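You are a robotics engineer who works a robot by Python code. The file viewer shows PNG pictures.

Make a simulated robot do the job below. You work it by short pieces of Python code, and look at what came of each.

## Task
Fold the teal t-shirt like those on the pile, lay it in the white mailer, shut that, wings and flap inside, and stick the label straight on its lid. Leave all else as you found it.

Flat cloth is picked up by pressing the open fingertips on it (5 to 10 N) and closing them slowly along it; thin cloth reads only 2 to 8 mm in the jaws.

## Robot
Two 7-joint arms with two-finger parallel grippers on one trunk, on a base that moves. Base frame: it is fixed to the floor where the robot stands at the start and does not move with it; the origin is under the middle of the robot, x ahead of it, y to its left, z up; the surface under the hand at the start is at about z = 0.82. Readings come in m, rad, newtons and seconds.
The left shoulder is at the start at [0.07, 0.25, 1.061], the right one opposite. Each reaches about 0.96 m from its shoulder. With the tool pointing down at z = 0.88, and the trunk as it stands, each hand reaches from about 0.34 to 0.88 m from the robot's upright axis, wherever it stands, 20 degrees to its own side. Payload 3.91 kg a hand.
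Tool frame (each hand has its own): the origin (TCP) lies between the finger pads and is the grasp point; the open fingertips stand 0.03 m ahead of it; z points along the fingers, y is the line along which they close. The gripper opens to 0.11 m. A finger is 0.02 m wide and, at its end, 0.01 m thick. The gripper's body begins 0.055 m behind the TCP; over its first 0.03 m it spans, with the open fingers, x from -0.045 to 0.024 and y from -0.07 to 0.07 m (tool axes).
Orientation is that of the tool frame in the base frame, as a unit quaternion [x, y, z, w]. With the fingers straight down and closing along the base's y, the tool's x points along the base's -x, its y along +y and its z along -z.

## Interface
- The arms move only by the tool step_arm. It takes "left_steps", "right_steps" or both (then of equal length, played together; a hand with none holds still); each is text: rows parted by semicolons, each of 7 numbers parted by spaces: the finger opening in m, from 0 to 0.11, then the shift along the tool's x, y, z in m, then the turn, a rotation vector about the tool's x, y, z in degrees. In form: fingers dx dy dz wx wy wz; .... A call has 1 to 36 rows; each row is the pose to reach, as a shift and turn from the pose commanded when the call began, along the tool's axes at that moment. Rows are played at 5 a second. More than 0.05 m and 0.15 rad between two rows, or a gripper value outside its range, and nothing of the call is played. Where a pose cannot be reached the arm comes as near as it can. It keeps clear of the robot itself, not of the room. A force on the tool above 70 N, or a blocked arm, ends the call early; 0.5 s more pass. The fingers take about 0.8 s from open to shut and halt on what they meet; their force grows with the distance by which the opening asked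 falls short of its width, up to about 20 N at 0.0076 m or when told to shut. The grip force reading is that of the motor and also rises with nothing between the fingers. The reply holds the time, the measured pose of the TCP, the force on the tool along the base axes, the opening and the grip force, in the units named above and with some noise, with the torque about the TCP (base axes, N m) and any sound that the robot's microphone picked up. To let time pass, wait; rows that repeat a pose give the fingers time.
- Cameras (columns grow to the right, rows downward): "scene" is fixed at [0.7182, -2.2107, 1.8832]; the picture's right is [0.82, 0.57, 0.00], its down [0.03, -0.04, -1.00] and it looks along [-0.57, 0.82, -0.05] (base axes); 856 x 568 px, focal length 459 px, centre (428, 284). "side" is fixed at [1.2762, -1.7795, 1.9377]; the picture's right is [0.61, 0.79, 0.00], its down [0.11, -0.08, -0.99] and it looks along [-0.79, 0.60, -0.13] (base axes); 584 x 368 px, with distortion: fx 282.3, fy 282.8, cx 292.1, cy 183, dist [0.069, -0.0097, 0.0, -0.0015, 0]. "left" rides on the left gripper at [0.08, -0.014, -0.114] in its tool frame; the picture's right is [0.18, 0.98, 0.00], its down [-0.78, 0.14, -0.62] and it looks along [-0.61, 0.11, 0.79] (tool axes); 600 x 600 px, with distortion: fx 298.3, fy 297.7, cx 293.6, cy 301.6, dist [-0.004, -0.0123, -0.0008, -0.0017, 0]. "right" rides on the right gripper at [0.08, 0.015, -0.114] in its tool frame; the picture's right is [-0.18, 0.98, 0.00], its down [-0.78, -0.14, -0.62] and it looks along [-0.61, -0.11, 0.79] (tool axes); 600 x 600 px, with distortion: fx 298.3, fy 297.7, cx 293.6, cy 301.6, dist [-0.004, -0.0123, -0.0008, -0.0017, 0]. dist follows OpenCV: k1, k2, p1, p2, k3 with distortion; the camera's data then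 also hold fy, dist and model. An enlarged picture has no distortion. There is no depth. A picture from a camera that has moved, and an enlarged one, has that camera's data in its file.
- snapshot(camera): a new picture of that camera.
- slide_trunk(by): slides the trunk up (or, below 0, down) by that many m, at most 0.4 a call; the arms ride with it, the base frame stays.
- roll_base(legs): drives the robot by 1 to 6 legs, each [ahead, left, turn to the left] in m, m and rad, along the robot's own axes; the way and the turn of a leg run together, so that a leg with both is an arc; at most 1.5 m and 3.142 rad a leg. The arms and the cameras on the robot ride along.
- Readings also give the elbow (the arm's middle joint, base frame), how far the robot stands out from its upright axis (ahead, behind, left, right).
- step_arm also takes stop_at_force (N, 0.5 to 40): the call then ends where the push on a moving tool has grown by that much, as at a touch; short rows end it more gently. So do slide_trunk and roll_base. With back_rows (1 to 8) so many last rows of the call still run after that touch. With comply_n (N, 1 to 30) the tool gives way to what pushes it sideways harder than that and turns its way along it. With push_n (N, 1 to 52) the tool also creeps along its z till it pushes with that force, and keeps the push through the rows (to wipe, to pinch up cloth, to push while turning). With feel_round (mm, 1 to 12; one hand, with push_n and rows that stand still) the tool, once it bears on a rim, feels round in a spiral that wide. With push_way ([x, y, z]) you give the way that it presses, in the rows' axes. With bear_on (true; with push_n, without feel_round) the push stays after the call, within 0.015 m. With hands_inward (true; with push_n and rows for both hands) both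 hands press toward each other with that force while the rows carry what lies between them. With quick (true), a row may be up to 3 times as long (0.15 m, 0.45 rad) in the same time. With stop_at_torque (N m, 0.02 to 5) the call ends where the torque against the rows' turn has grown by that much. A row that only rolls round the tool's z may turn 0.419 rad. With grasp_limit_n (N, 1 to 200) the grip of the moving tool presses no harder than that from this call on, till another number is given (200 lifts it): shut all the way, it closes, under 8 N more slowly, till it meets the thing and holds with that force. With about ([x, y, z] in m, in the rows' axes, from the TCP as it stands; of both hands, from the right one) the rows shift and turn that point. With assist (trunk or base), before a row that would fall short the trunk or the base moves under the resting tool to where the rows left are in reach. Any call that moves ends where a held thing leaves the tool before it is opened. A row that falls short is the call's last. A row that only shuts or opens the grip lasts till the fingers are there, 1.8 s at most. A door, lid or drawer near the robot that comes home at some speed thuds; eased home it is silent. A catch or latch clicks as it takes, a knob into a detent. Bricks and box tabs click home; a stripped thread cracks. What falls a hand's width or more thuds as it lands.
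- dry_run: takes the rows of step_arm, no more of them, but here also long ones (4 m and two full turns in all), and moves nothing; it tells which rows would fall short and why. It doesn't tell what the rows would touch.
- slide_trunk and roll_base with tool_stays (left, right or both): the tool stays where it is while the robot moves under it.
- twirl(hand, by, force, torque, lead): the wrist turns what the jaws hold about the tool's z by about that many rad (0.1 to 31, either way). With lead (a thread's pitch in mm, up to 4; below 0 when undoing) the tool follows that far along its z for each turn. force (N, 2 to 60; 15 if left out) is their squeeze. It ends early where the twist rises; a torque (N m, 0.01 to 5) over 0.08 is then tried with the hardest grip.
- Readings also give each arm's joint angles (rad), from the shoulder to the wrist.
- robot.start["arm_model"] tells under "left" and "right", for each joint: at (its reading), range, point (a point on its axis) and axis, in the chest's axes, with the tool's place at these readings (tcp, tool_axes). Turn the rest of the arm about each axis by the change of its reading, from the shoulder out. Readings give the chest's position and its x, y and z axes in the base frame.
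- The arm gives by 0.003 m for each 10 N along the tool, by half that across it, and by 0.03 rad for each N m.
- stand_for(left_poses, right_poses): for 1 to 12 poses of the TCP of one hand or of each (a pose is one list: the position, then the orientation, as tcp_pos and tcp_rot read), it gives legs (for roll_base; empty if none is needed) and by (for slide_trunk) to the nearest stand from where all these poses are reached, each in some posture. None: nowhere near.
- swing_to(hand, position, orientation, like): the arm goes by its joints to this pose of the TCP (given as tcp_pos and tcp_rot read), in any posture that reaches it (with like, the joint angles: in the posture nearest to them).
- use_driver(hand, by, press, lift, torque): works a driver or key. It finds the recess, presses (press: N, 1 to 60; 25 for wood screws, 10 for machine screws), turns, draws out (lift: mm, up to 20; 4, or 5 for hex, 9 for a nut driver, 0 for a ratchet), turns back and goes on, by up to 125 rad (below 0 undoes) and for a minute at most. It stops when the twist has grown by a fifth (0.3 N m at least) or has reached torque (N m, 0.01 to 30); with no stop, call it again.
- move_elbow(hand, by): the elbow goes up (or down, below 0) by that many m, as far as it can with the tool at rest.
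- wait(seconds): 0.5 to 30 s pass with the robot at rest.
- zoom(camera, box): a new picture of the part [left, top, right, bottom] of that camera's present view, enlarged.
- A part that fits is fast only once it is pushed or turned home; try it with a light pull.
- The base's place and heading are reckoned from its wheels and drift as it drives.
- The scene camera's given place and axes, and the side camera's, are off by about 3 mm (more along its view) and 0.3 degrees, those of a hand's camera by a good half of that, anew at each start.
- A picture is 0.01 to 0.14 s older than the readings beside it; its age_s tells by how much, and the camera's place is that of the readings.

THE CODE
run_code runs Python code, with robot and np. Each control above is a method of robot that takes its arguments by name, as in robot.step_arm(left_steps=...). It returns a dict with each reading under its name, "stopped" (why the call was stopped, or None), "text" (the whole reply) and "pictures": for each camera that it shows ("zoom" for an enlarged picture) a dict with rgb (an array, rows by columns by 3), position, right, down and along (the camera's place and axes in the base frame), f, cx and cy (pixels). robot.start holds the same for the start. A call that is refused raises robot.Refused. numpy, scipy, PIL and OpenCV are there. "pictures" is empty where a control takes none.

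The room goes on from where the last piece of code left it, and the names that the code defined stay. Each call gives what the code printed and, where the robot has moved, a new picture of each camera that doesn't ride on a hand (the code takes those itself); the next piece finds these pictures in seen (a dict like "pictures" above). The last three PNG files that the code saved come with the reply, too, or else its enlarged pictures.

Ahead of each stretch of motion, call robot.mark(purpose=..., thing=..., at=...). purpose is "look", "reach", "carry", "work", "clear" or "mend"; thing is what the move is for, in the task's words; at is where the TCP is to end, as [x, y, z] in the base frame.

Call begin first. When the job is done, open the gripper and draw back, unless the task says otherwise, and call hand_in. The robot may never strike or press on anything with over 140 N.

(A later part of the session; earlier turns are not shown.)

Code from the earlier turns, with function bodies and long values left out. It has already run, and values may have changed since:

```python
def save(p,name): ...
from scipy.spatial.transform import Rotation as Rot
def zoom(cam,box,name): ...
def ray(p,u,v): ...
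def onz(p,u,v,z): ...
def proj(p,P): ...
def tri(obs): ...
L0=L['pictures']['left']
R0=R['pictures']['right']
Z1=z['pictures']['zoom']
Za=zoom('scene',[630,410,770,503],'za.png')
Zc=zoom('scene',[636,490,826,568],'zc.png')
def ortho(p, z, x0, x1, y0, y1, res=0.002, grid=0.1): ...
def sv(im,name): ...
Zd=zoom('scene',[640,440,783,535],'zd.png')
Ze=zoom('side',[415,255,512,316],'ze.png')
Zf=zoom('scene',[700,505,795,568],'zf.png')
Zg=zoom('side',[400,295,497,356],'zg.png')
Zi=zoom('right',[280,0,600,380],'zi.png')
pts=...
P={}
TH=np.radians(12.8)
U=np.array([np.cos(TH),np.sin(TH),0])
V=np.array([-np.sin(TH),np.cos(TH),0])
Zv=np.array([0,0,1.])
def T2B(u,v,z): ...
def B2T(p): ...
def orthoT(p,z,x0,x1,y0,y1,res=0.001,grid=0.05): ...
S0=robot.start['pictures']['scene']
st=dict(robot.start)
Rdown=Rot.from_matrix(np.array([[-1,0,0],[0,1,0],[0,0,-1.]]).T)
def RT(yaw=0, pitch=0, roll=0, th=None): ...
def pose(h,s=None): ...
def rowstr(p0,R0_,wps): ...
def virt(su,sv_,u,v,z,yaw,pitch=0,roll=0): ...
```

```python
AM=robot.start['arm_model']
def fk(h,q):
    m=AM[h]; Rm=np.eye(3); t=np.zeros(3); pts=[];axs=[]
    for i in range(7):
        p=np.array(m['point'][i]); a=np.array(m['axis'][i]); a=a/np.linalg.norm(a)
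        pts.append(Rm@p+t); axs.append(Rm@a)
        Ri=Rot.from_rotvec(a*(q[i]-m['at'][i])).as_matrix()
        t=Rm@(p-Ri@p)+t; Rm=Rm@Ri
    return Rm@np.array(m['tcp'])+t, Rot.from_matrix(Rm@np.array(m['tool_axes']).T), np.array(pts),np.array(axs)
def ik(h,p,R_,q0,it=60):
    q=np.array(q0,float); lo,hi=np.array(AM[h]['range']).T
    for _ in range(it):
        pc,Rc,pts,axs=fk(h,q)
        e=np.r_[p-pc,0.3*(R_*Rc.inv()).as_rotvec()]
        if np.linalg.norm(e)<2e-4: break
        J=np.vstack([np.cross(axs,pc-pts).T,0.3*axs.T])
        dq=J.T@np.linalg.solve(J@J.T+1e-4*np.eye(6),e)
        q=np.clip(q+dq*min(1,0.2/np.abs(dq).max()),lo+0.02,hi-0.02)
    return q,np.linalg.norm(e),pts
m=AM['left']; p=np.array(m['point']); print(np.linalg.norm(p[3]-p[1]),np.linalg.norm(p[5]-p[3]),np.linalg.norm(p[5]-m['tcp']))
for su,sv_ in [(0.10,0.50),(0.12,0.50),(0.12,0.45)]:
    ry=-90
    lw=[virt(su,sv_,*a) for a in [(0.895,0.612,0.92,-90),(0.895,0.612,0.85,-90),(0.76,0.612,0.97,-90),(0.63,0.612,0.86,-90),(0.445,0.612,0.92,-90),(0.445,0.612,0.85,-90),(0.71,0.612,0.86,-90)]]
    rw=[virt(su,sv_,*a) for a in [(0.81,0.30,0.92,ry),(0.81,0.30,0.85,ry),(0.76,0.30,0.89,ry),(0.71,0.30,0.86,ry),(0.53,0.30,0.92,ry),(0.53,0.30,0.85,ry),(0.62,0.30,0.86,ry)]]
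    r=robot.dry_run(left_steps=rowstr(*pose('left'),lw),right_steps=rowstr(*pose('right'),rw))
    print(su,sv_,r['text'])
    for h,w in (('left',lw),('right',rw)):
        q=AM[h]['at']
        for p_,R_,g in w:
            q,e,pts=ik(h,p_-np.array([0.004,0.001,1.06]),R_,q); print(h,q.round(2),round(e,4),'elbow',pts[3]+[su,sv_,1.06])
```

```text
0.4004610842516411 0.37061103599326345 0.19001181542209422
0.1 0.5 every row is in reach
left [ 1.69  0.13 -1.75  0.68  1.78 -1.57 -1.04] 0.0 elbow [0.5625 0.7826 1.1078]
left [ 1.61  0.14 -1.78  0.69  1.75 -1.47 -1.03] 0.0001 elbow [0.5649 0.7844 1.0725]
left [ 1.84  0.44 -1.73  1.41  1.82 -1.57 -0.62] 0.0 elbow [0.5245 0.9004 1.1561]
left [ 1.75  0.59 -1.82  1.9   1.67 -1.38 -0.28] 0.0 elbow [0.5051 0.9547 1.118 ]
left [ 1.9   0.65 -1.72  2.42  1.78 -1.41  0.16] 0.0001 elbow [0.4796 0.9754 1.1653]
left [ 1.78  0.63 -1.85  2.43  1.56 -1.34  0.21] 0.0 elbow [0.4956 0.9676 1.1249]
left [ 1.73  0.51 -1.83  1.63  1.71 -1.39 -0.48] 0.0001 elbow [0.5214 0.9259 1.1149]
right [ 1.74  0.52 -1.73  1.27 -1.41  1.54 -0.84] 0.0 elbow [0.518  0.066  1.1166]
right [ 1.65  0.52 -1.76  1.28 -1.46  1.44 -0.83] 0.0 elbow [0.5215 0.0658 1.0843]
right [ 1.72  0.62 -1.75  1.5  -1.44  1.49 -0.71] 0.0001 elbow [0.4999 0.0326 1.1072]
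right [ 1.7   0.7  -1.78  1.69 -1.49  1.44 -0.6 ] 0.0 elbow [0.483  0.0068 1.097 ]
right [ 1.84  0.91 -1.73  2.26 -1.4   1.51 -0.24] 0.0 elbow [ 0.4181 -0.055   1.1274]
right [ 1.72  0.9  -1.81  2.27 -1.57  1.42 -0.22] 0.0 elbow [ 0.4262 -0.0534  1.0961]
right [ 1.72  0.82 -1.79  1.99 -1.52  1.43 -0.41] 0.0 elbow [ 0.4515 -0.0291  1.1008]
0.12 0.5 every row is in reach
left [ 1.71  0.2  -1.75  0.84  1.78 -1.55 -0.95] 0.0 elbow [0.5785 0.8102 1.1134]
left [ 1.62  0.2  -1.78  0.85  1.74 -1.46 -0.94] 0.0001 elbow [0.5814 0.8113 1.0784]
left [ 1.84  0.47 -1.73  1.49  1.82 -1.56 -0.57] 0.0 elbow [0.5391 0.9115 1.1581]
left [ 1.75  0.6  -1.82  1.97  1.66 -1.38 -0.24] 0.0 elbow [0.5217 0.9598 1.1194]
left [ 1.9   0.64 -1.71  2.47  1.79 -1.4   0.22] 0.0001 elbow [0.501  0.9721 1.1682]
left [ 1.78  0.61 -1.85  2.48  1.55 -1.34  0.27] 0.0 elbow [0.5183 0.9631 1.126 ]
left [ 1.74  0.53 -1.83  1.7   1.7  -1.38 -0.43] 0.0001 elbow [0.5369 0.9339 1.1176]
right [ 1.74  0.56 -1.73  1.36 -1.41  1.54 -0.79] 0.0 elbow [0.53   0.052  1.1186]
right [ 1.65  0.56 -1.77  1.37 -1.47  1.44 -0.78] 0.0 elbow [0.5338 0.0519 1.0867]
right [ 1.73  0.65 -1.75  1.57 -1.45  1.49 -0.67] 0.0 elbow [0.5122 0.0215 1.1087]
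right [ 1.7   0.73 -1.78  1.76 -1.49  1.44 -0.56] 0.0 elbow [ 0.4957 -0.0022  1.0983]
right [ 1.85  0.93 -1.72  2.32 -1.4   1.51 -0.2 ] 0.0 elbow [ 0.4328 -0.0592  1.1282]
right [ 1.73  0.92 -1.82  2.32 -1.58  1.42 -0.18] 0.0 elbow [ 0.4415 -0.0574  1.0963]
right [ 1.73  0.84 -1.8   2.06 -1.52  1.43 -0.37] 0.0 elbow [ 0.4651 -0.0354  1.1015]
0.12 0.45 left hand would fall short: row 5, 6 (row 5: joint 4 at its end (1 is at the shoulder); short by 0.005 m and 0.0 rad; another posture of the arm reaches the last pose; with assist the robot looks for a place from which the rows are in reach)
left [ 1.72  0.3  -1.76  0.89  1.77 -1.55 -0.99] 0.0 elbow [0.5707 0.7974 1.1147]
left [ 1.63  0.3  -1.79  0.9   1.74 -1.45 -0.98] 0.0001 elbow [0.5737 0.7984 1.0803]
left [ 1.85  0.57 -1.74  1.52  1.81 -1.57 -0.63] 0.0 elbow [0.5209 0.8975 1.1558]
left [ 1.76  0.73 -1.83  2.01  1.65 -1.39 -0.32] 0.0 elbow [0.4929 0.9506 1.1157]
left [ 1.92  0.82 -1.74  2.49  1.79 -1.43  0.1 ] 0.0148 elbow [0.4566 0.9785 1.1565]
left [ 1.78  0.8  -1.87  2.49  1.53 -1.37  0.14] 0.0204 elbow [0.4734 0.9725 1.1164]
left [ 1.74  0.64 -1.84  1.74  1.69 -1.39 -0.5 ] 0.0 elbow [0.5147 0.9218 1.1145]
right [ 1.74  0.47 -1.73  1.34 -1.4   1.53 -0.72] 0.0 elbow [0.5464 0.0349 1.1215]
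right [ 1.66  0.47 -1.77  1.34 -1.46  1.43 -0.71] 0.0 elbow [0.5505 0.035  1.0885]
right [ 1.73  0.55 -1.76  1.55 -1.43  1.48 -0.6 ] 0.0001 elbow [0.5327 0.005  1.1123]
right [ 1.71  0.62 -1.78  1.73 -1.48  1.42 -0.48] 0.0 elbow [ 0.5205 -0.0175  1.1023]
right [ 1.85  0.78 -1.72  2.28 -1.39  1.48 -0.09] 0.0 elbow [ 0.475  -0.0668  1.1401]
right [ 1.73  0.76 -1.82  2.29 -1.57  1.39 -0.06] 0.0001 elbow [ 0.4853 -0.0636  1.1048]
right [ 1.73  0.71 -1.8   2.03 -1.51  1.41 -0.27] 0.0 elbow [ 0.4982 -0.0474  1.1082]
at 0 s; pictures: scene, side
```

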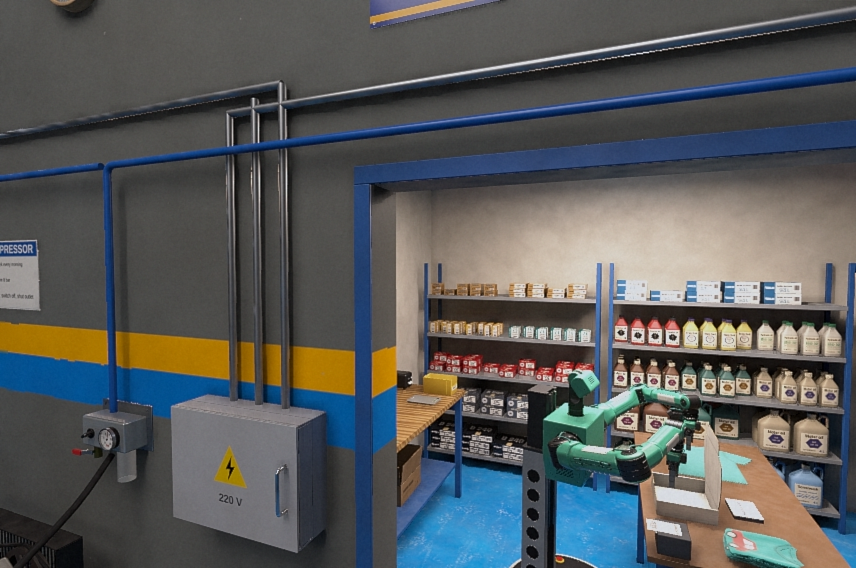

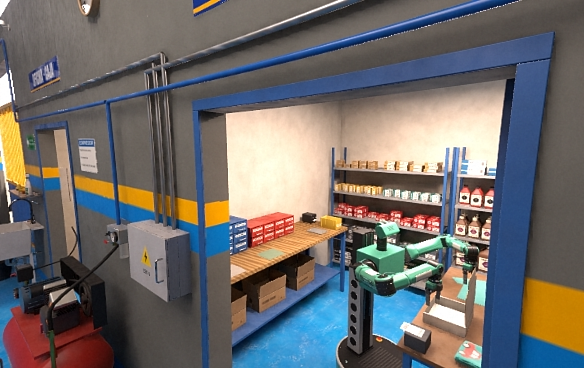

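```python
lidpts=np.array([[0.623,v,z] for v in np.arange(-0.24,0.151,0.01) for z in np.arange(0.88,1.165,0.01) if (z<1.10 or -0.18<v<0.092)])
def segd(a,b,Pp):
    t=np.clip((Pp-a)@(b-a)/((b-a)@(b-a)),0,1); return np.linalg.norm(Pp-(a+t[:,None]*(b-a)),axis=1).min()
for su,sv_,dz in [(0.11,0.56,0),(0.11,0.56,0.1),(0.11,0.56,0.15),(0.12,0.55,0.2),(0.11,0.52,0.15)]:
    lw=[virt(su,sv_,*a) for a in [(0.895,0.612,0.92,-90),(0.895,0.612,0.85,-90),(0.445,0.612,0.92,-90),(0.445,0.612,0.85,-90)]]
    rw=[virt(su,sv_,*a) for a in [(0.81,0.30,0.92,ry),(0.81,0.30,0.85,ry),(0.71,0.30,0.86,ry),(0.53,0.30,0.85,ry)]]
    print(su,sv_,dz)
    for h,w in (('left',lw),('right',rw)):
        q=AM[h]['at']
        for p_,R_,g in w:
            q,e,pts=ik(h,p_-np.array([0.004,0.001,1.06+dz]),R_,q); pts=pts+[su,sv_,1.06+dz]
            print('  ',h,q.round(2),round(e,4),'elbow',pts[3],'lid dist %.3f'%segd(pts[3],pts[5],lidpts))
Zj=zoom('side',[325,307,422,368],'zj.png')
Zk=zoom('scene',[530,473,673,568],'zk.png')
```

```text
0.11 0.56 0
   left [ 1.69  0.03 -1.75  0.64  1.78 -1.57 -0.97] 0.0001 elbow [0.574  0.8032 1.107 ] lid dist 0.534
   left [ 1.6   0.04 -1.77  0.66  1.75 -1.48 -0.96] 0.0001 elbow [0.5765 0.8049 1.0712] lid dist 0.533
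   left [ 1.89  0.45 -1.7   2.35  1.79 -1.38  0.29] 0.0001 elbow [0.5263 0.9656 1.1761] lid dist 0.496
   left [ 1.78  0.42 -1.83  2.36  1.59 -1.31  0.34] 0.0001 elbow [0.5417 0.9547 1.1356] lid dist 0.496
   right [ 1.74  0.64 -1.73  1.33 -1.43  1.55 -0.9 ] 0.0 elbow [0.5037 0.0848 1.1138] lid dist 0.027
   right [ 1.65  0.64 -1.76  1.33 -1.47  1.45 -0.89] 0.0 elbow [0.507  0.0844 1.083 ] lid dist 0.015
   right [ 1.7   0.83 -1.78  1.73 -1.5   1.45 -0.68] 0.0 elbow [0.4584 0.0267 1.0928] lid dist 0.039
   right [ 1.72  1.09 -1.81  2.3  -1.59  1.45 -0.36] 0.0 elbow [ 0.3764 -0.0368  1.0864] lid dist 0.149
0.11 0.56 0.1
   left [ 1.56  0.03 -1.79  0.64  1.75 -1.44 -0.97] 0.0001 elbow [0.5766 0.8021 1.1555] lid dist 0.534
   left [ 1.47 -0.01 -1.81  0.56  1.72 -1.36 -1.01] 0.0002 elbow [0.5735 0.7871 1.1154] lid dist 0.533
   left [ 1.72  0.41 -1.88  2.35  1.5  -1.3   0.36] 0.0 elbow [0.5471 0.9515 1.2109] lid dist 0.496
   left [ 1.6   0.38 -2.    2.3   1.3  -1.24  0.39] 0.0001 elbow [0.5542 0.9413 1.1645] lid dist 0.496
   right [ 1.6   0.64 -1.76  1.33 -1.51  1.41 -0.89] 0.0 elbow [0.5085 0.0855 1.1664] lid dist 0.057
   right [ 1.5   0.62 -1.79  1.28 -1.55  1.31 -0.9 ] 0.0 elbow [0.5125 0.0932 1.1338] lid dist 0.020
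   right [ 1.54  0.81 -1.82  1.69 -1.62  1.31 -0.68] 0.0 elbow [0.4666 0.0336 1.1476] lid dist 0.039
   right [ 1.53  1.05 -1.91  2.25 -1.83  1.3  -0.34] 0.0 elbow [ 0.3898 -0.0293  1.1446] lid dist 0.147
0.11 0.56 0.15
   left [ 1.5   0.01 -1.81  0.59  1.73 -1.38 -1.  ] 0.0 elbow [0.5749 0.7925 1.1774] lid dist 0.534
   left [ 1.39 -0.07 -1.82  0.43  1.72 -1.31 -1.08] 0.0 elbow [0.5666 0.7638 1.1339] lid dist 0.531
   left [ 1.63  0.39 -1.96  2.32  1.35 -1.26  0.38] 0.0 elbow [0.5527 0.9449 1.2258] lid dist 0.496
   left [ 1.51  0.36 -2.07  2.24  1.18 -1.21  0.39] 0.0001 elbow [0.5549 0.9354 1.1787] lid dist 0.496
   right [ 1.52  0.63 -1.77  1.3  -1.54  1.35 -0.9 ] 0.0 elbow [0.5111 0.0901 1.1917] lid dist 0.066
   right [ 1.43  0.59 -1.79  1.23 -1.58  1.25 -0.92] 0.0 elbow [0.515  0.1021 1.1577] lid dist 0.034
   right [ 1.46  0.78 -1.84  1.65 -1.68  1.24 -0.68] 0.0 elbow [0.4711 0.0406 1.1737] lid dist 0.043
   right [ 1.43  1.02 -1.94  2.19 -1.93  1.22 -0.33] 0.0 elbow [ 0.3976 -0.0225  1.172 ] lid dist 0.145
0.12 0.55 0.2
   left [ 1.44  0.04 -1.83  0.63  1.71 -1.31 -0.98] 0.0002 elbow [0.5825 0.7943 1.2032] lid dist 0.534
   left [ 1.32 -0.06 -1.84  0.41  1.7  -1.24 -1.09] 0.0 elbow [0.5706 0.7561 1.1571] lid dist 0.530
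   left [ 1.53  0.4  -2.05  2.3   1.2  -1.24  0.41] 0.0 elbow [0.5613 0.9375 1.2377] lid dist 0.496
   left [ 1.41  0.37 -2.14  2.2   1.05 -1.18  0.41] 0.0001 elbow [0.5586 0.9286 1.1907] lid dist 0.496
   right [ 1.45  0.61 -1.78  1.3  -1.59  1.28 -0.87] 0.0 elbow [0.5225 0.0859 1.2172] lid dist 0.065
   right [ 1.35  0.56 -1.81  1.2  -1.62  1.18 -0.9 ] 0.0001 elbow [0.5259 0.102  1.1815] lid dist 0.047
   right [ 1.38  0.75 -1.86  1.62 -1.74  1.17 -0.65] 0.0 elbow [0.486  0.0407 1.1989] lid dist 0.045
   right [ 1.33  0.97 -1.98  2.14 -2.04  1.16 -0.27] 0.0 elbow [ 0.4197 -0.0199  1.1959] lid dist 0.139
0.11 0.52 0.15
   left [ 1.51  0.1  -1.81  0.69  1.73 -1.37 -1.  ] 0.0001 elbow [0.575  0.7912 1.1818] lid dist 0.534
   left [ 1.4   0.04 -1.83  0.55  1.71 -1.29 -1.06] 0.0 elbow [0.5703 0.7679 1.1396] lid dist 0.532
   left [ 1.63  0.52 -1.98  2.38  1.32 -1.27  0.32] 0.0 elbow [0.5324 0.9517 1.2238] lid dist 0.496
   left [ 1.5   0.49 -2.09  2.3   1.14 -1.21  0.33] 0.0001 elbow [0.5357 0.9423 1.1767] lid dist 0.496
   right [ 1.53  0.56 -1.77  1.3  -1.54  1.35 -0.84] 0.0 elbow [0.5245 0.0723 1.1915] lid dist 0.049
   right [ 1.43  0.53 -1.8   1.23 -1.59  1.25 -0.86] 0.0 elbow [0.5275 0.0843 1.1566] lid dist 0.027
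   right [ 1.47  0.71 -1.85  1.64 -1.68  1.24 -0.61] 0.0 elbow [0.4905 0.0237 1.1726] lid dist 0.032
   right [ 1.43  0.91 -1.95  2.19 -1.93  1.24 -0.22] 0.0 elbow [ 0.4326 -0.0358  1.1684] lid dist 0.134
at 0 s; pictures: zj.png, zk.png
```

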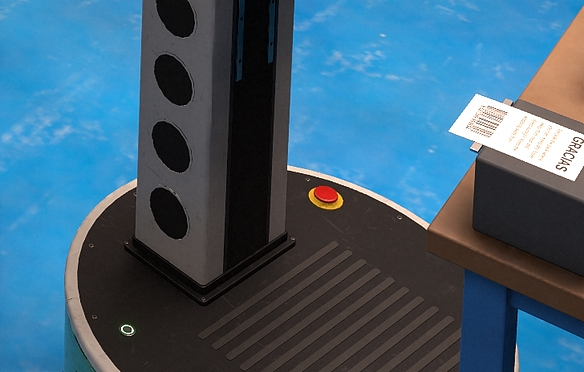

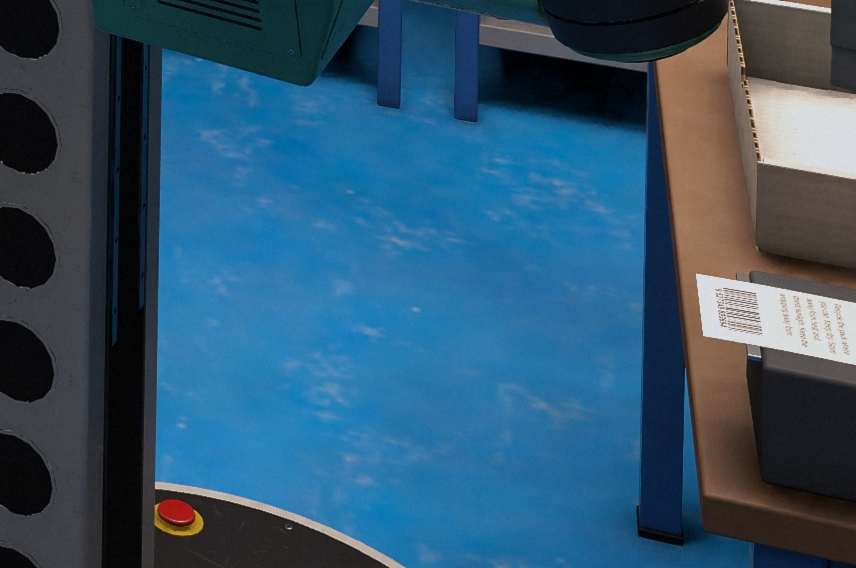

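```python
def swivel(h,q,dz):
    p,R_,pts,axs=fk(h,q); z0=pts[3][2]; q=np.array(q,float)
    for _ in range(300):
        pc,Rc,pts,axs=fk(h,q)
        if abs(pts[3][2]-z0)>=abs(dz): break
        J=np.vstack([np.cross(axs,pc-pts).T,axs.T]); n=np.linalg.svd(J)[2][-1]
        s=np.sign((fk(h,q+1e-3*n)[2][3][2]-pts[3][2])*dz)
        q,e,_=ik(h,p,R_,q+0.02*s*n)
    return q
for su,sv_,dz,de in [(0.11,0.55,0,0.2),(0.11,0.55,0.08,0.2),(0.11,0.55,0.08,0.15)]:
  for ry in (-90,90):
    rw=[virt(su,sv_,*a) for a in [(0.81,0.30,0.92,ry),(0.81,0.30,0.85,ry),(0.71,0.30,0.86,ry),(0.53,0.30,0.85,ry)]]
    print(su,sv_,dz,de,ry)
    h='right';q=swivel(h,AM[h]['at'],de); print(q.round(2))
    for p_,R_,g in rw:
        q,e,pts=ik(h,p_-np.array([0.004,0.001,1.06+dz]),R_,q); pts=pts+[su,sv_,1.06+dz]
        print('  ',h,q.round(2),round(e,4),'elbow',pts[3],'lid dist %.3f'%segd(pts[3],pts[5],lidpts))
print(B2T(onz(Zk,660,542,0)),B2T(onz(Zk,637,536,0)))
```

```text
0.11 0.55 0 0.2 -90
[ 2.55  0.37 -2.35  1.95 -0.76  1.1  -2.13]
   right [ 2.16  0.39 -2.55  1.33 -0.79  1.13 -1.1 ] 0.0002 elbow [0.4961 0.1568 1.2549] lid dist 0.123
   right [ 2.05  0.39 -2.55  1.33 -0.85  1.03 -1.07] 0.0001 elbow [0.5149 0.1558 1.219 ] lid dist 0.086
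   right [ 2.2   0.54 -2.55  1.73 -1.04  0.96 -0.83] 0.0002 elbow [0.4668 0.1015 1.2525] lid dist 0.082
   right [ 2.32  0.8  -2.55  2.31 -1.41  0.98 -0.37] 0.0002 elbow [0.3954 0.0189 1.2443] lid dist 0.151
0.11 0.55 0 0.2 90
[ 2.55  0.37 -2.35  1.95 -0.76  1.1  -2.13]
   right [ 1.68  0.63 -1.63  1.33 -1.49  1.6  -2.98] 0.3113 elbow [0.5084 0.0783 1.0972] lid dist 0.016
   right [ 1.56  0.64 -1.61  1.34 -1.57  1.53 -2.98] 0.3098 elbow [0.5095 0.077  1.0567] lid dist 0.010
   right [ 1.58  0.82 -1.61  1.73 -1.57  1.54 -2.98] 0.2461 elbow [0.463  0.0195 1.0621] lid dist 0.036
   right [ 1.65  1.07 -1.73  2.31 -1.6   1.48 -2.98] 0.1486 elbow [ 0.3856 -0.0421  1.0738] lid dist 0.147
0.11 0.55 0.08 0.2 -90
[ 2.55  0.37 -2.35  1.95 -0.76  1.1  -2.13]
   right [ 2.03  0.39 -2.55  1.33 -0.86  1.02 -1.06] 0.0002 elbow [0.5176 0.1561 1.2934] lid dist 0.135
   right [ 1.91  0.38 -2.55  1.3  -0.91  0.93 -1.05] 0.0002 elbow [0.5352 0.1604 1.2514] lid dist 0.103
   right [ 2.04  0.53 -2.55  1.7  -1.15  0.86 -0.76] 0.0002 elbow [0.4954 0.1053 1.2853] lid dist 0.090
   right [ 2.09  0.78 -2.55  2.27 -1.65  0.9  -0.25] 0.0002 elbow [0.4363 0.0244 1.2719] lid dist 0.142
0.11 0.55 0.08 0.2 90
[ 2.55  0.37 -2.35  1.95 -0.76  1.1  -2.13]
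   right [ 1.62  0.63 -1.74  1.33 -1.5   1.45 -2.98] 0.3105 elbow [0.5107 0.0792 1.1541] lid dist 0.049
   right [ 1.5   0.62 -1.73  1.3  -1.57  1.36 -2.98] 0.3123 elbow [0.5133 0.0843 1.1155] lid dist 0.012
   right [ 1.6   0.79 -1.85  1.71 -1.58  1.31 -2.98] 0.245 elbow [0.4712 0.0282 1.144 ] lid dist 0.035
   right [ 2.04  0.83 -2.47  2.27 -1.67  0.96 -2.98] 0.1237 elbow [0.4304 0.0102 1.2513] lid dist 0.141
0.11 0.55 0.08 0.15 -90
[ 2.38  0.49 -2.14  1.95 -0.94  1.26 -1.99]
   right [ 2.03  0.4  -2.53  1.33 -0.87  1.02 -1.06] 0.0 elbow [0.5175 0.1539 1.2916] lid dist 0.133
   right [ 1.91  0.38 -2.55  1.3  -0.91  0.93 -1.05] 0.0002 elbow [0.5352 0.1604 1.2514] lid dist 0.103
   right [ 2.04  0.53 -2.55  1.7  -1.15  0.86 -0.76] 0.0002 elbow [0.4954 0.1053 1.2853] lid dist 0.090
   right [ 2.09  0.78 -2.55  2.27 -1.65  0.9  -0.25] 0.0002 elbow [0.4363 0.0244 1.2719] lid dist 0.142
0.11 0.55 0.08 0.15 90
[ 2.38  0.49 -2.14  1.95 -0.94  1.26 -1.99]
   right [ 1.6   0.63 -1.71  1.33 -1.52  1.46 -2.98] 0.3103 elbow [0.5105 0.0787 1.1498] lid dist 0.046
   right [ 1.5   0.62 -1.73  1.3  -1.57  1.37 -2.98] 0.3123 elbow [0.5132 0.0842 1.115 ] lid dist 0.012
   right [ 1.6   0.79 -1.85  1.71 -1.58  1.31 -2.98] 0.245 elbow [0.4712 0.0282 1.1439] lid dist 0.035
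   right [ 2.04  0.83 -2.47  2.27 -1.67  0.96 -2.98] 0.1237 elbow [0.4304 0.0101 1.2512] lid dist 0.141
[0.4044 0.7705 0.    ] [0.3825 0.7721 0.    ]
at 0 s; pictures: none, as the robot has not moved
```

```python
def upd(r,show=True):
    global st
    for k,v in r.items():
        if k not in('pictures',): st[k]=v
    if show:
        print('t %.1f stopped:'%r.get('t',-1),r['stopped'], '| sound:',r.get('sound'))
        for h in('left','right'):
            if h+'_tcp_pos' in r:
                print(' ',h,'T',B2T(r[h+'_tcp_pos']),'F',B2T(r[h+'_force']).round(1),'gap',r[h+'_finger_gap'],'gf',r[h+'_finger_force'],'elb',B2T(r[h+'_elbow']).round(3),'q',np.round(r[h+'_joint angles'],2))
        known=('t','trunk travel','robot x','stands out','chest','left_','right_')
        for line in r['text'].split('\n'):
            if not line.startswith(known[1:]) and not line.startswith('t:'): print('  >',line)
    return r
def legs_to(targets):
    x,y,th=st['robot x, y, heading']; out=[]
    for (u,v,th2) in targets:
        p=T2B(u,v,0); D=np.array([p[0]-x,p[1]-y]); d=th2-th
        a=-(th+d/2); Rm=np.array([[np.cos(a),-np.sin(a)],[np.sin(a),np.cos(a)]])
        k=1 if abs(d)<1e-4 else (d/2)/np.sin(d/2)
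        l=Rm@D*k; out.append([float(l[0]),float(l[1]),float(d)]); x,y,th=p[0],p[1],th2
    return out
lg=legs_to([(0.02,0.42,TH),(0.11,0.55,TH)]); print(lg)
robot.mark(purpose='reach',thing='teal t-shirt',at=T2B(0.60,0.44,1.10).tolist())
upd(robot.slide_trunk(by=0.08))
upd(robot.move_elbow(hand='right',by=0.15))
r=upd(robot.roll_base(legs=lg)); print(r['text'])
def snap(h,name=None):
    p=robot.snapshot(camera=h)['pictures'][h]
    if name: save(p,name)
    return p
L1=snap('left','l.png');R1=snap('right','r.png')
```

```text
[[-0.02464537151524063, 0.42428371492771055, 0.2224021442552742], [0.09, 0.1300000000000001, 0.0]]
t 1.6 stopped: None | sound: None
  left T [0.5742 0.2321 1.1012] F [-0.2 -0.3  0. ] gap 0.1101 gf 0.0 elb [0.363 0.535 1.234] q [ 2.12  1.12 -1.83  1.93  1.87 -1.71  0.8 ]
  right T [ 0.4564 -0.2121  1.0985] F [ 0.2  0.5 -0.1] gap 0.1101 gf 0.0 elb [ 0.282 -0.537  1.243] q [ 1.87  0.61 -1.52  1.95 -1.26  1.69 -1.77]
t 3.1 stopped: None | sound: None
  left T [0.574  0.2323 1.1015] F [ 0.2 -0.4 -0.1] gap 0.1101 gf 0.1 elb [0.363 0.535 1.235] q [ 2.12  1.12 -1.83  1.93  1.87 -1.71  0.8 ]
  right T [ 0.4565 -0.2122  1.0995] F [0.3 0.1 0.4] gap 0.1101 gf 0.0 elb [ 0.225 -0.486  1.394] q [ 2.38  0.49 -2.13  1.95 -0.94  1.26 -2.  ]
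t 7.4 stopped: None | sound: None
  left T [0.6255 0.9098 1.1018] F [ 0.1 -0.1 -0.2] gap 0.1101 gf 0.1 elb [0.354 1.161 1.235] q [ 2.12  1.13 -1.83  1.93  1.87 -1.71  0.8 ]
  right T [0.6063 0.4506 1.0996] F [-0.1 -0.1  0.2] gap 0.1101 gf 0.0 elb [0.44  0.134 1.394] q [ 2.38  0.49 -2.13  1.95 -0.94  1.26 -1.99]
t: 7.4
left_tcp_pos: [0.4084, 1.0258, 1.1018]
left_tcp_rot: [-0.109, 0.994, -0.002, 0.001]
left_force: [0.1, -0.1, -0.2]
left_ft_torque: [0.0, 0.03, 0.0]
left_finger_gap: 0.1101
left_finger_force: 0.1
left_joint angles: [2.117, 1.126, -1.826, 1.932, 1.873, -1.707, 0.799]
left_elbow: [0.088, 1.2101, 1.2352]
right_tcp_pos: [0.4914, 0.5737, 1.0996]
right_tcp_rot: [-0.108, 0.994, -0.002, 0.002]
right_force: [-0.1, -0.1, 0.2]
right_ft_torque: [0.0, -0.01, 0.0]
right_finger_gap: 0.1101
right_finger_force: 0.0
right_joint angles: [2.381, 0.49, -2.131, 1.95, -0.944, 1.26, -1.988]
right_elbow: [0.3991, 0.228, 1.3939]
trunk travel left (down, up): [-0.575, 0.365]
robot x, y, heading: [-0.0076, 0.5695, 0.216]
stands out: [0.56, 0.29, 0.68, 0.5]
chest position: [-0.0079, 0.5725, 1.1399]
chest axes: [[0.9765, 0.2156, -0.0031], [-0.2156, 0.9765, -0.0006], [0.0029, 0.0013, 1.0]]
at 7 s; pictures: scene, side, l.png, r.png
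```

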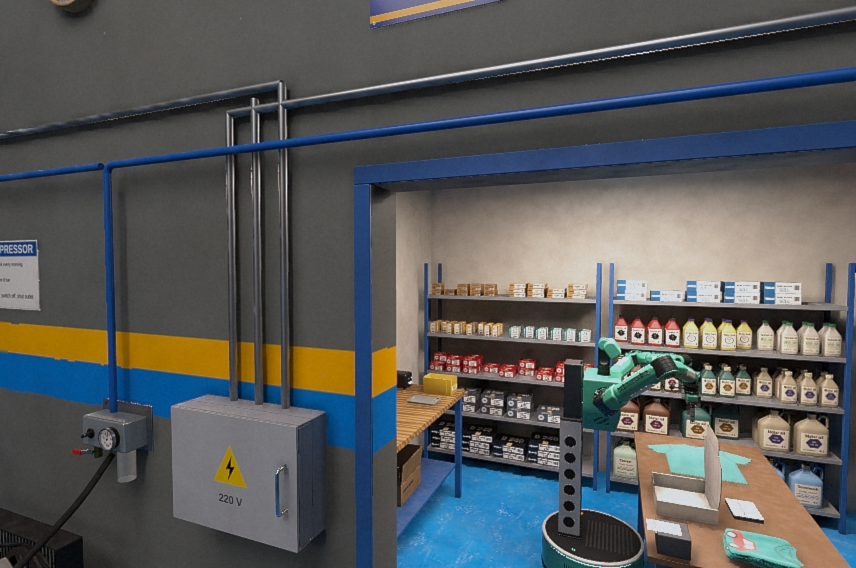

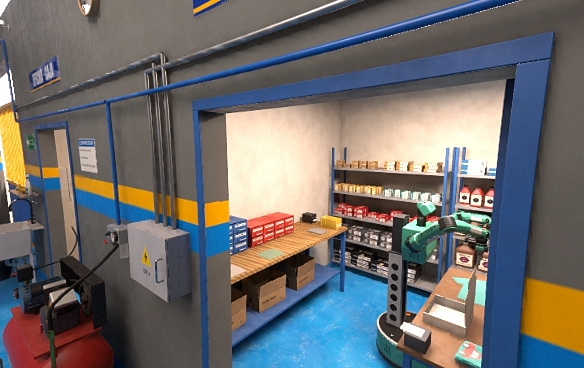

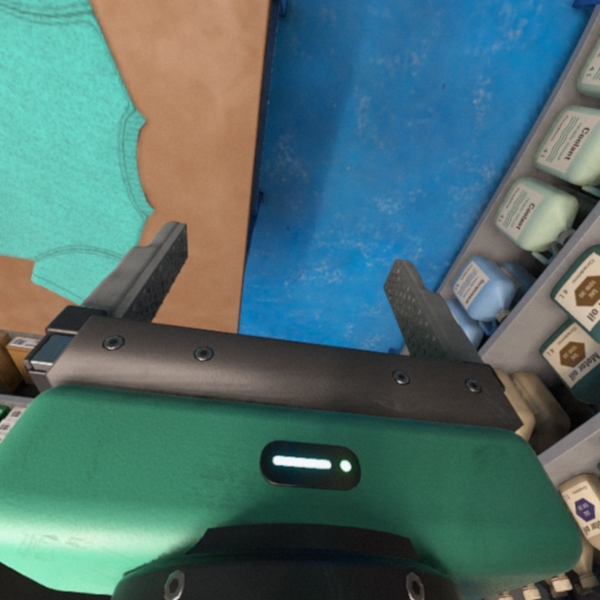

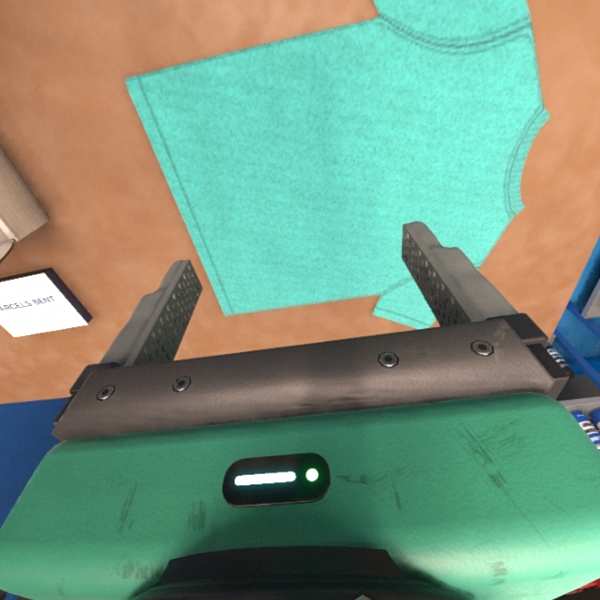

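```python
sv(np.hstack([orthoT(R1,0.822,0.35,1.0,0.2,0.85,0.001),orthoT(L1,0.822,0.35,1.0,0.45,0.9,0.001)]),'o1.png')
for n,o in dict(neckN=[(R1,550,116),(L1,147,121)],neckF=[(R1,524,207),(L1,154,210)],slv=[(R1,372,314),(L1,31,277)],arm=[(R1,380,295),(L1,34,260)]).items():
    X,e=tri(o); print(n,B2T(X),e)
print(B2T(onz(R1,126,78,0.822)),B2T(onz(R1,224,316,0.822)))
Zl=zoom('scene',[640,420,783,515],'zl.png')
Zm=zoom('side',[410,255,507,316],'zm.png')
```

```text
neckN [0.6179 0.7389 0.8271] [0.0019707958314489427, 0.001970795831448949]
neckF [0.723  0.7365 0.8287] [0.0016305245035503665, 0.0016305245035502416]
slv [0.8694 0.5336 0.8308] [0.0008128412255817837, 0.0008128412255817176]
arm [0.8356 0.5478 0.828 ] [0.0008388305261179478, 0.0008388305261179922]
[0.5003 0.2893 0.822 ] [0.8371 0.2832 0.822 ]
at 7 s; pictures: o1.png, zl.png, zm.png
```

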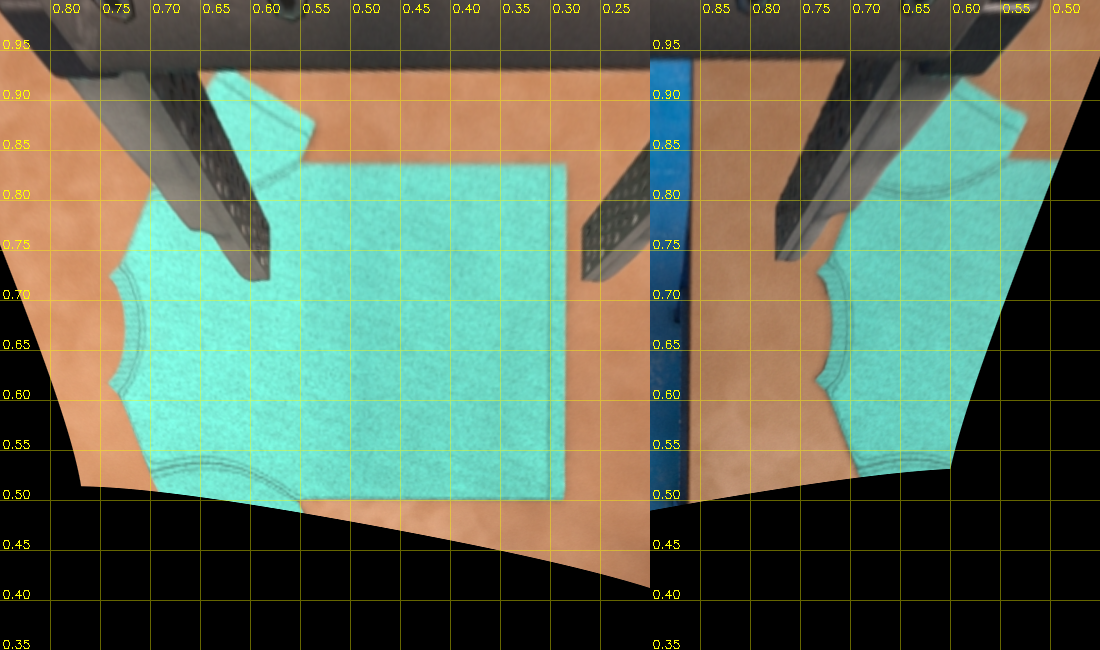

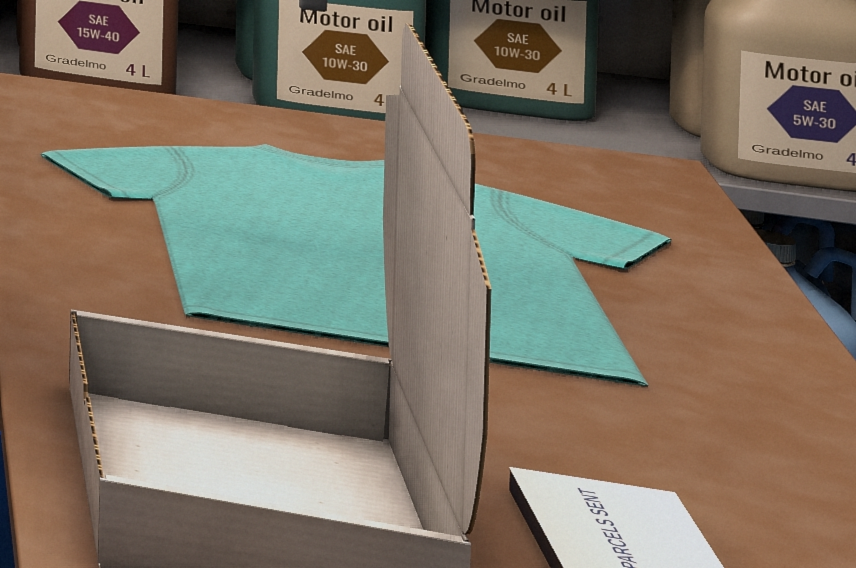

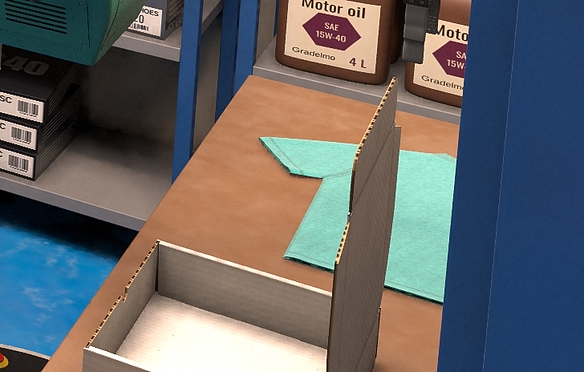

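```python
from scipy.spatial.transform import Slerp
from scipy.interpolate import PchipInterpolator, CubicSpline
cmd={}
def sync(h,rot=True,gap=None):
    p,R_=pose(h)
    old=cmd.get(h)
    cmd[h]=[p,R_ if (rot or old is None) else old[1], gap if gap is not None else (old[2] if old else min(0.11,st[h+'_finger_gap']))]
sync('left');sync('right')
def W(u,v,z,R_=None,g=None): return (T2B(u,v,z),R_,g)
def path(h,wps,n,ease=True,times=None):
    # wps: list of (pos,Rot or None,gap or None); returns n samples
    ps=[cmd[h][0]];Rs=[cmd[h][1]];gs=[cmd[h][2]]
    for p,R_,g in wps:
        ps.append(np.array(p));Rs.append(R_ if R_ is not None else Rs[-1]);gs.append(g if g is not None else gs[-1])
    ps=np.array(ps)
    if times is None:
        d=[max(np.linalg.norm(ps[i+1]-ps[i]),0.3*(Rs[i].inv()*Rs[i+1]).magnitude(),0.004) for i in range(len(wps))]
        t=np.r_[0,np.cumsum(d)]
    else: t=np.r_[0,times].astype(float)
    t=t/t[-1]; s=np.arange(1,n+1)/n
    if ease: s=0.6*s+0.4*(3*s*s-2*s**3)
    s=np.clip(s,0,1)
    pp=PchipInterpolator(t,ps)(s); RR=Slerp(t,Rot.concatenate(Rs))(s); gg=np.interp(s,t,gs)
    return [(pp[i],RR[i],float(gg[i])) for i in range(n)]
def okrows(h,rows,dp=0.048,dr=0.145):
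    p,R_=cmd[h][:2]
    for p2,R2,g in rows:
        if np.linalg.norm(p2-p)>dp or (R_.inv()*R2).magnitude()>dr: return False
        p,R_=p2,R2
    return True
def play(rows,dry=False,show=True,**kw):
    a={h+'_steps':rowstr(cmd[h][0],cmd[h][1],rows[h]) for h in rows}
    if dry:
        t=robot.dry_run(**a)['text']; print('dry:',t); return t
    r=upd(robot.step_arm(**a,**kw),show)
    for h in rows:
        cmd[h]=[np.array(rows[h][-1][0]),rows[h][-1][1],rows[h][-1][2]]
        pm,Rm=pose(h)
        if r['stopped'] or 'push_n' in kw or 'comply_n' in kw or np.linalg.norm(pm-cmd[h][0])>0.008:
            if not r['stopped'] and 'push_n' not in kw: print('  !! off',h,B2T(pm-cmd[h][0]))
            cmd[h][0]=pm
            if (Rm.inv()*cmd[h][1]).magnitude()>0.025: cmd[h][1]=Rm; print('  !! rot resync',h)
    return r
def go(left=None,right=None,n=None,dp=0.04,dr=0.13,dry=False,ease=True,times=None,hold=0,check=True,**kw):
    w={h:x for h,x in(('left',left),('right',right)) if x}
    n=n or 1
    while True:
        rows={h:path(h,w[h],n,ease,times) for h in w}
        if all(okrows(h,rows[h],dp,dr) for h in w): break
        n+=1
        if n>36: raise Exception('too long')
    for h in rows: rows[h]+= [rows[h][-1]]*hold
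    if dry: return play(rows,dry=True)
    if check:
        t=robot.dry_run(**{h+'_steps':rowstr(cmd[h][0],cmd[h][1],rows[h]) for h in rows})['text']
        if 'every row is in reach' not in t: raise Exception(t)
    return play(rows,**kw)
Rm90=RT(-90)
robot.mark(purpose='reach',thing='teal t-shirt (far sleeve and hem corner)',at=T2B(0.887,0.62,0.91).tolist())
go(left=[W(0.80,0.70,1.0,RT(-60),0.06),W(0.887,0.62,0.91,Rm90,0.045)],right=[W(0.72,0.38,1.04,RT(-55),0.06),W(0.785,0.32,0.97,Rm90,0.04)])
def lid_clear():
    q=st['right_joint angles']; _,_,pts,_=fk('right',q)
    C=np.array(st['chest axes']).T; pw=np.array([B2T(C@p+st['chest position']) for p in pts])
    print('elbow',pw[3],'wrist',pw[5],'lid dist',segd(pw[3],pw[5],lidpts))
lid_clear()
L2=snap('left','l.png');R2=snap('right','r.png')
```

```text
t 11.9 stopped: None | sound: None
  left T [0.8866 0.6192 0.9115] F [ 0.1 -0.2 -0.2] gap 0.0442 gf 0.0 elb [0.586 0.841 1.148] q [ 1.6   0.14 -1.77  0.84  1.72 -1.44 -0.88]
  right T [0.7844 0.3188 0.9702] F [0.  0.  0.3] gap 0.039 gf 0.1 elb [0.5   0.099 1.267] q [ 1.98  0.59 -2.17  1.48 -1.19  1.26 -0.85]
  > left joints allow a turn about the tool's z of: [2.094, -3.84]
  > right joints allow a turn about the tool's z of: [4.014, -2.094]
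elbow [0.5022 0.0962 1.2662] wrist [0.7807 0.3177 1.163 ] lid dist 0.11087356377042619
at 12 s; pictures: scene, side, l.png, r.png
```

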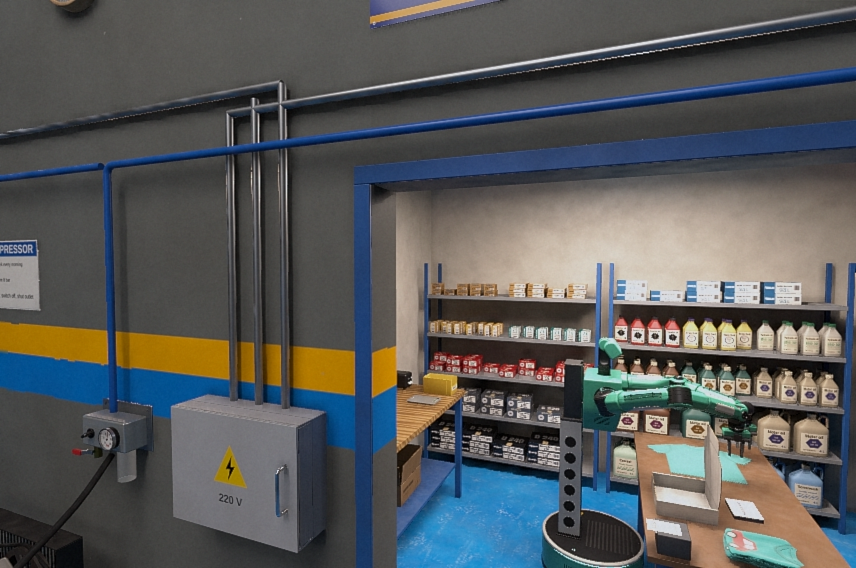

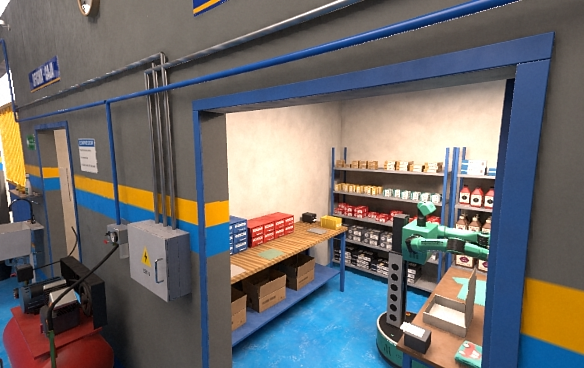

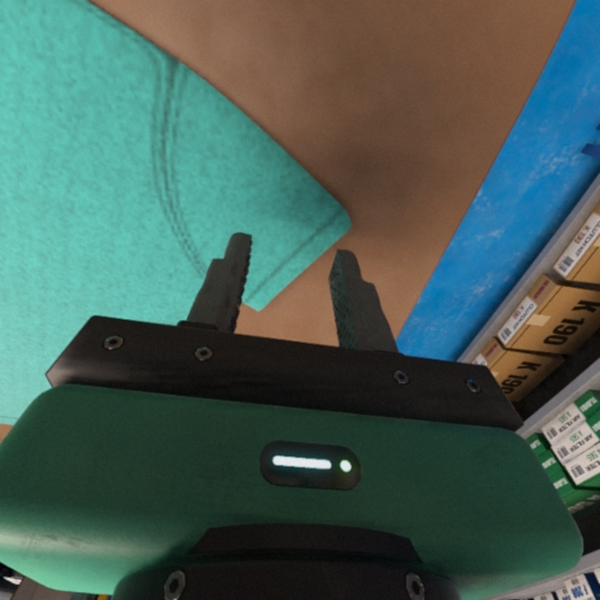

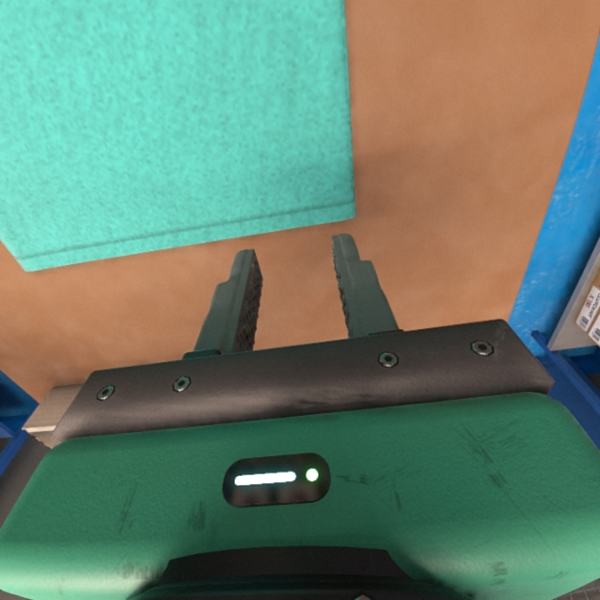

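```python
def pred(h,wps,q=None):
    q=st[h+'_joint angles'] if q is None else q; C=np.array(st['chest axes']).T; c=np.array(st['chest position'])
    for p,R_,g in wps:
        q,e,pts=ik(h,C.T@(p-c),Rot.from_matrix(C.T)*R_,q)
        pw=np.array([B2T(C@x+c) for x in pts]); print(h,B2T(p),q.round(2),'e %.4f'%e,'elb',pw[3].round(3),'lid %.3f'%segd(pw[3],pw[5],lidpts))
pred('right',[W(0.804,0.299,0.853,Rm90),W(0.76,0.299,0.88,Rm90),W(0.72,0.299,0.86,Rm90),W(0.69,0.299,0.86,Rm90)])
for z_ in (0.822,0.827):
    print('tip',B2T(onz(L2,351,218,z_)),'cuff low',B2T(onz(L2,260,311,z_)),'hemF',B2T(onz(R2,355,218,z_)),'hemN',B2T(onz(R2,26,271,z_)))
print(B2T(tri([(R2,355,218),(R1,224,316)])[0]),B2T(tri([(R2,26,271),(R1,126,78)])[0]),B2T(tri([(L2,260,311),(L1,31,277)])[0]))
```

```text
right [0.804 0.299 0.853] [ 1.78  0.55 -2.21  1.35 -1.25  1.11 -0.91] e 0.0000 elb [0.528 0.109 1.202] lid 0.061
right [0.76  0.299 0.88 ] [ 1.88  0.63 -2.24  1.55 -1.29  1.11 -0.81] e 0.0000 elb [0.505 0.082 1.228] lid 0.072
right [0.72  0.299 0.86 ] [ 1.89  0.68 -2.28  1.69 -1.35  1.06 -0.71] e 0.0000 elb [0.493 0.066 1.228] lid 0.060
right [0.69  0.299 0.86 ] [ 1.92  0.72 -2.3   1.79 -1.4   1.04 -0.64] e 0.0000 elb [0.482 0.054 1.234] lid 0.063
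tip [0.9277 0.6225 0.822 ] cuff low [0.8735 0.5247 0.822 ] hemF [0.8348 0.2836 0.822 ] hemN [0.4968 0.2863 0.822 ]
tip [0.9263 0.6243 0.827 ] cuff low [0.8735 0.529  0.827 ] hemF [0.8341 0.2858 0.827 ] hemN [0.5025 0.2884 0.827 ]
[0.8343 0.285  0.8255] [0.5004 0.2889 0.8245] [0.8736 0.5278 0.8248]
at 12 s; pictures: none, as the robot has not moved
```

```python
upd(robot.move_elbow(hand='right',by=0.07))
robot.mark(purpose='reach',thing='teal t-shirt (far sleeve and hem corner)',at=T2B(0.884,0.62,0.854).tolist())
go(left=[W(0.884,0.62,0.861)],right=[W(0.801,0.301,0.89),W(0.802,0.299,0.861)],dp=0.025)
lid_clear()
rows={h:[tuple(cmd[h])]*5 for h in('left','right')}
play(rows,push_n=7)
L3=snap('left','l.png');R3=snap('right','r.png')
Zl=zoom('scene',[660,390,803,485],'zl.png')
```

```text
t 13.1 stopped: None | sound: None
  left T [0.8868 0.619  0.9117] F [ 0.1 -0.  -0.1] gap 0.0442 gf 0.0 elb [0.587 0.841 1.148] q [ 1.6   0.13 -1.77  0.83  1.72 -1.44 -0.88]
  right T [0.7842 0.3193 0.9704] F [ 0.3 -0.2 -0.1] gap 0.039 gf 0.1 elb [0.497 0.154 1.337] q [ 2.18  0.42 -2.54  1.48 -0.86  1.04 -1.  ]
t 14.8 stopped: None | sound: None
  left T [0.8839 0.6195 0.8627] F [ 0.6 -0.  -0.1] gap 0.0442 gf 0.0 elb [0.587 0.84  1.122] q [ 1.54  0.13 -1.79  0.83  1.7  -1.38 -0.87]
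  right T [0.801  0.2985 0.8613] F [-0.2  0.   0. ] gap 0.039 gf 0.2 elb [0.522 0.106 1.213] q [ 1.82  0.56 -2.22  1.39 -1.24  1.11 -0.9 ]
  > left joints allow a turn about the tool's z of: [2.094, -3.84]
  > right joints allow a turn about the tool's z of: [4.014, -2.094]
elbow [0.5241 0.1044 1.2114] wrist [0.7981 0.2981 1.0544] lid dist 0.06756013971410153
t 16.1 stopped: None | sound: None
  left T [0.8839 0.6189 0.8524] F [0.2 0.8 7.2] gap 0.0442 gf 0.8 elb [0.586 0.836 1.115] q [ 1.52  0.12 -1.78  0.81  1.69 -1.37 -0.88]
  right T [0.8013 0.2986 0.8541] F [ 0.5 -0.8  7.3] gap 0.039 gf 0.0 elb [0.524 0.108 1.208] q [ 1.8   0.56 -2.23  1.38 -1.25  1.1  -0.9 ]
  > left joints allow a turn about the tool's z of: [2.094, -3.84]
  > right joints allow a turn about the tool's z of: [4.014, -2.094]
at 16 s; pictures: scene, side, l.png, r.png, zl.png
```

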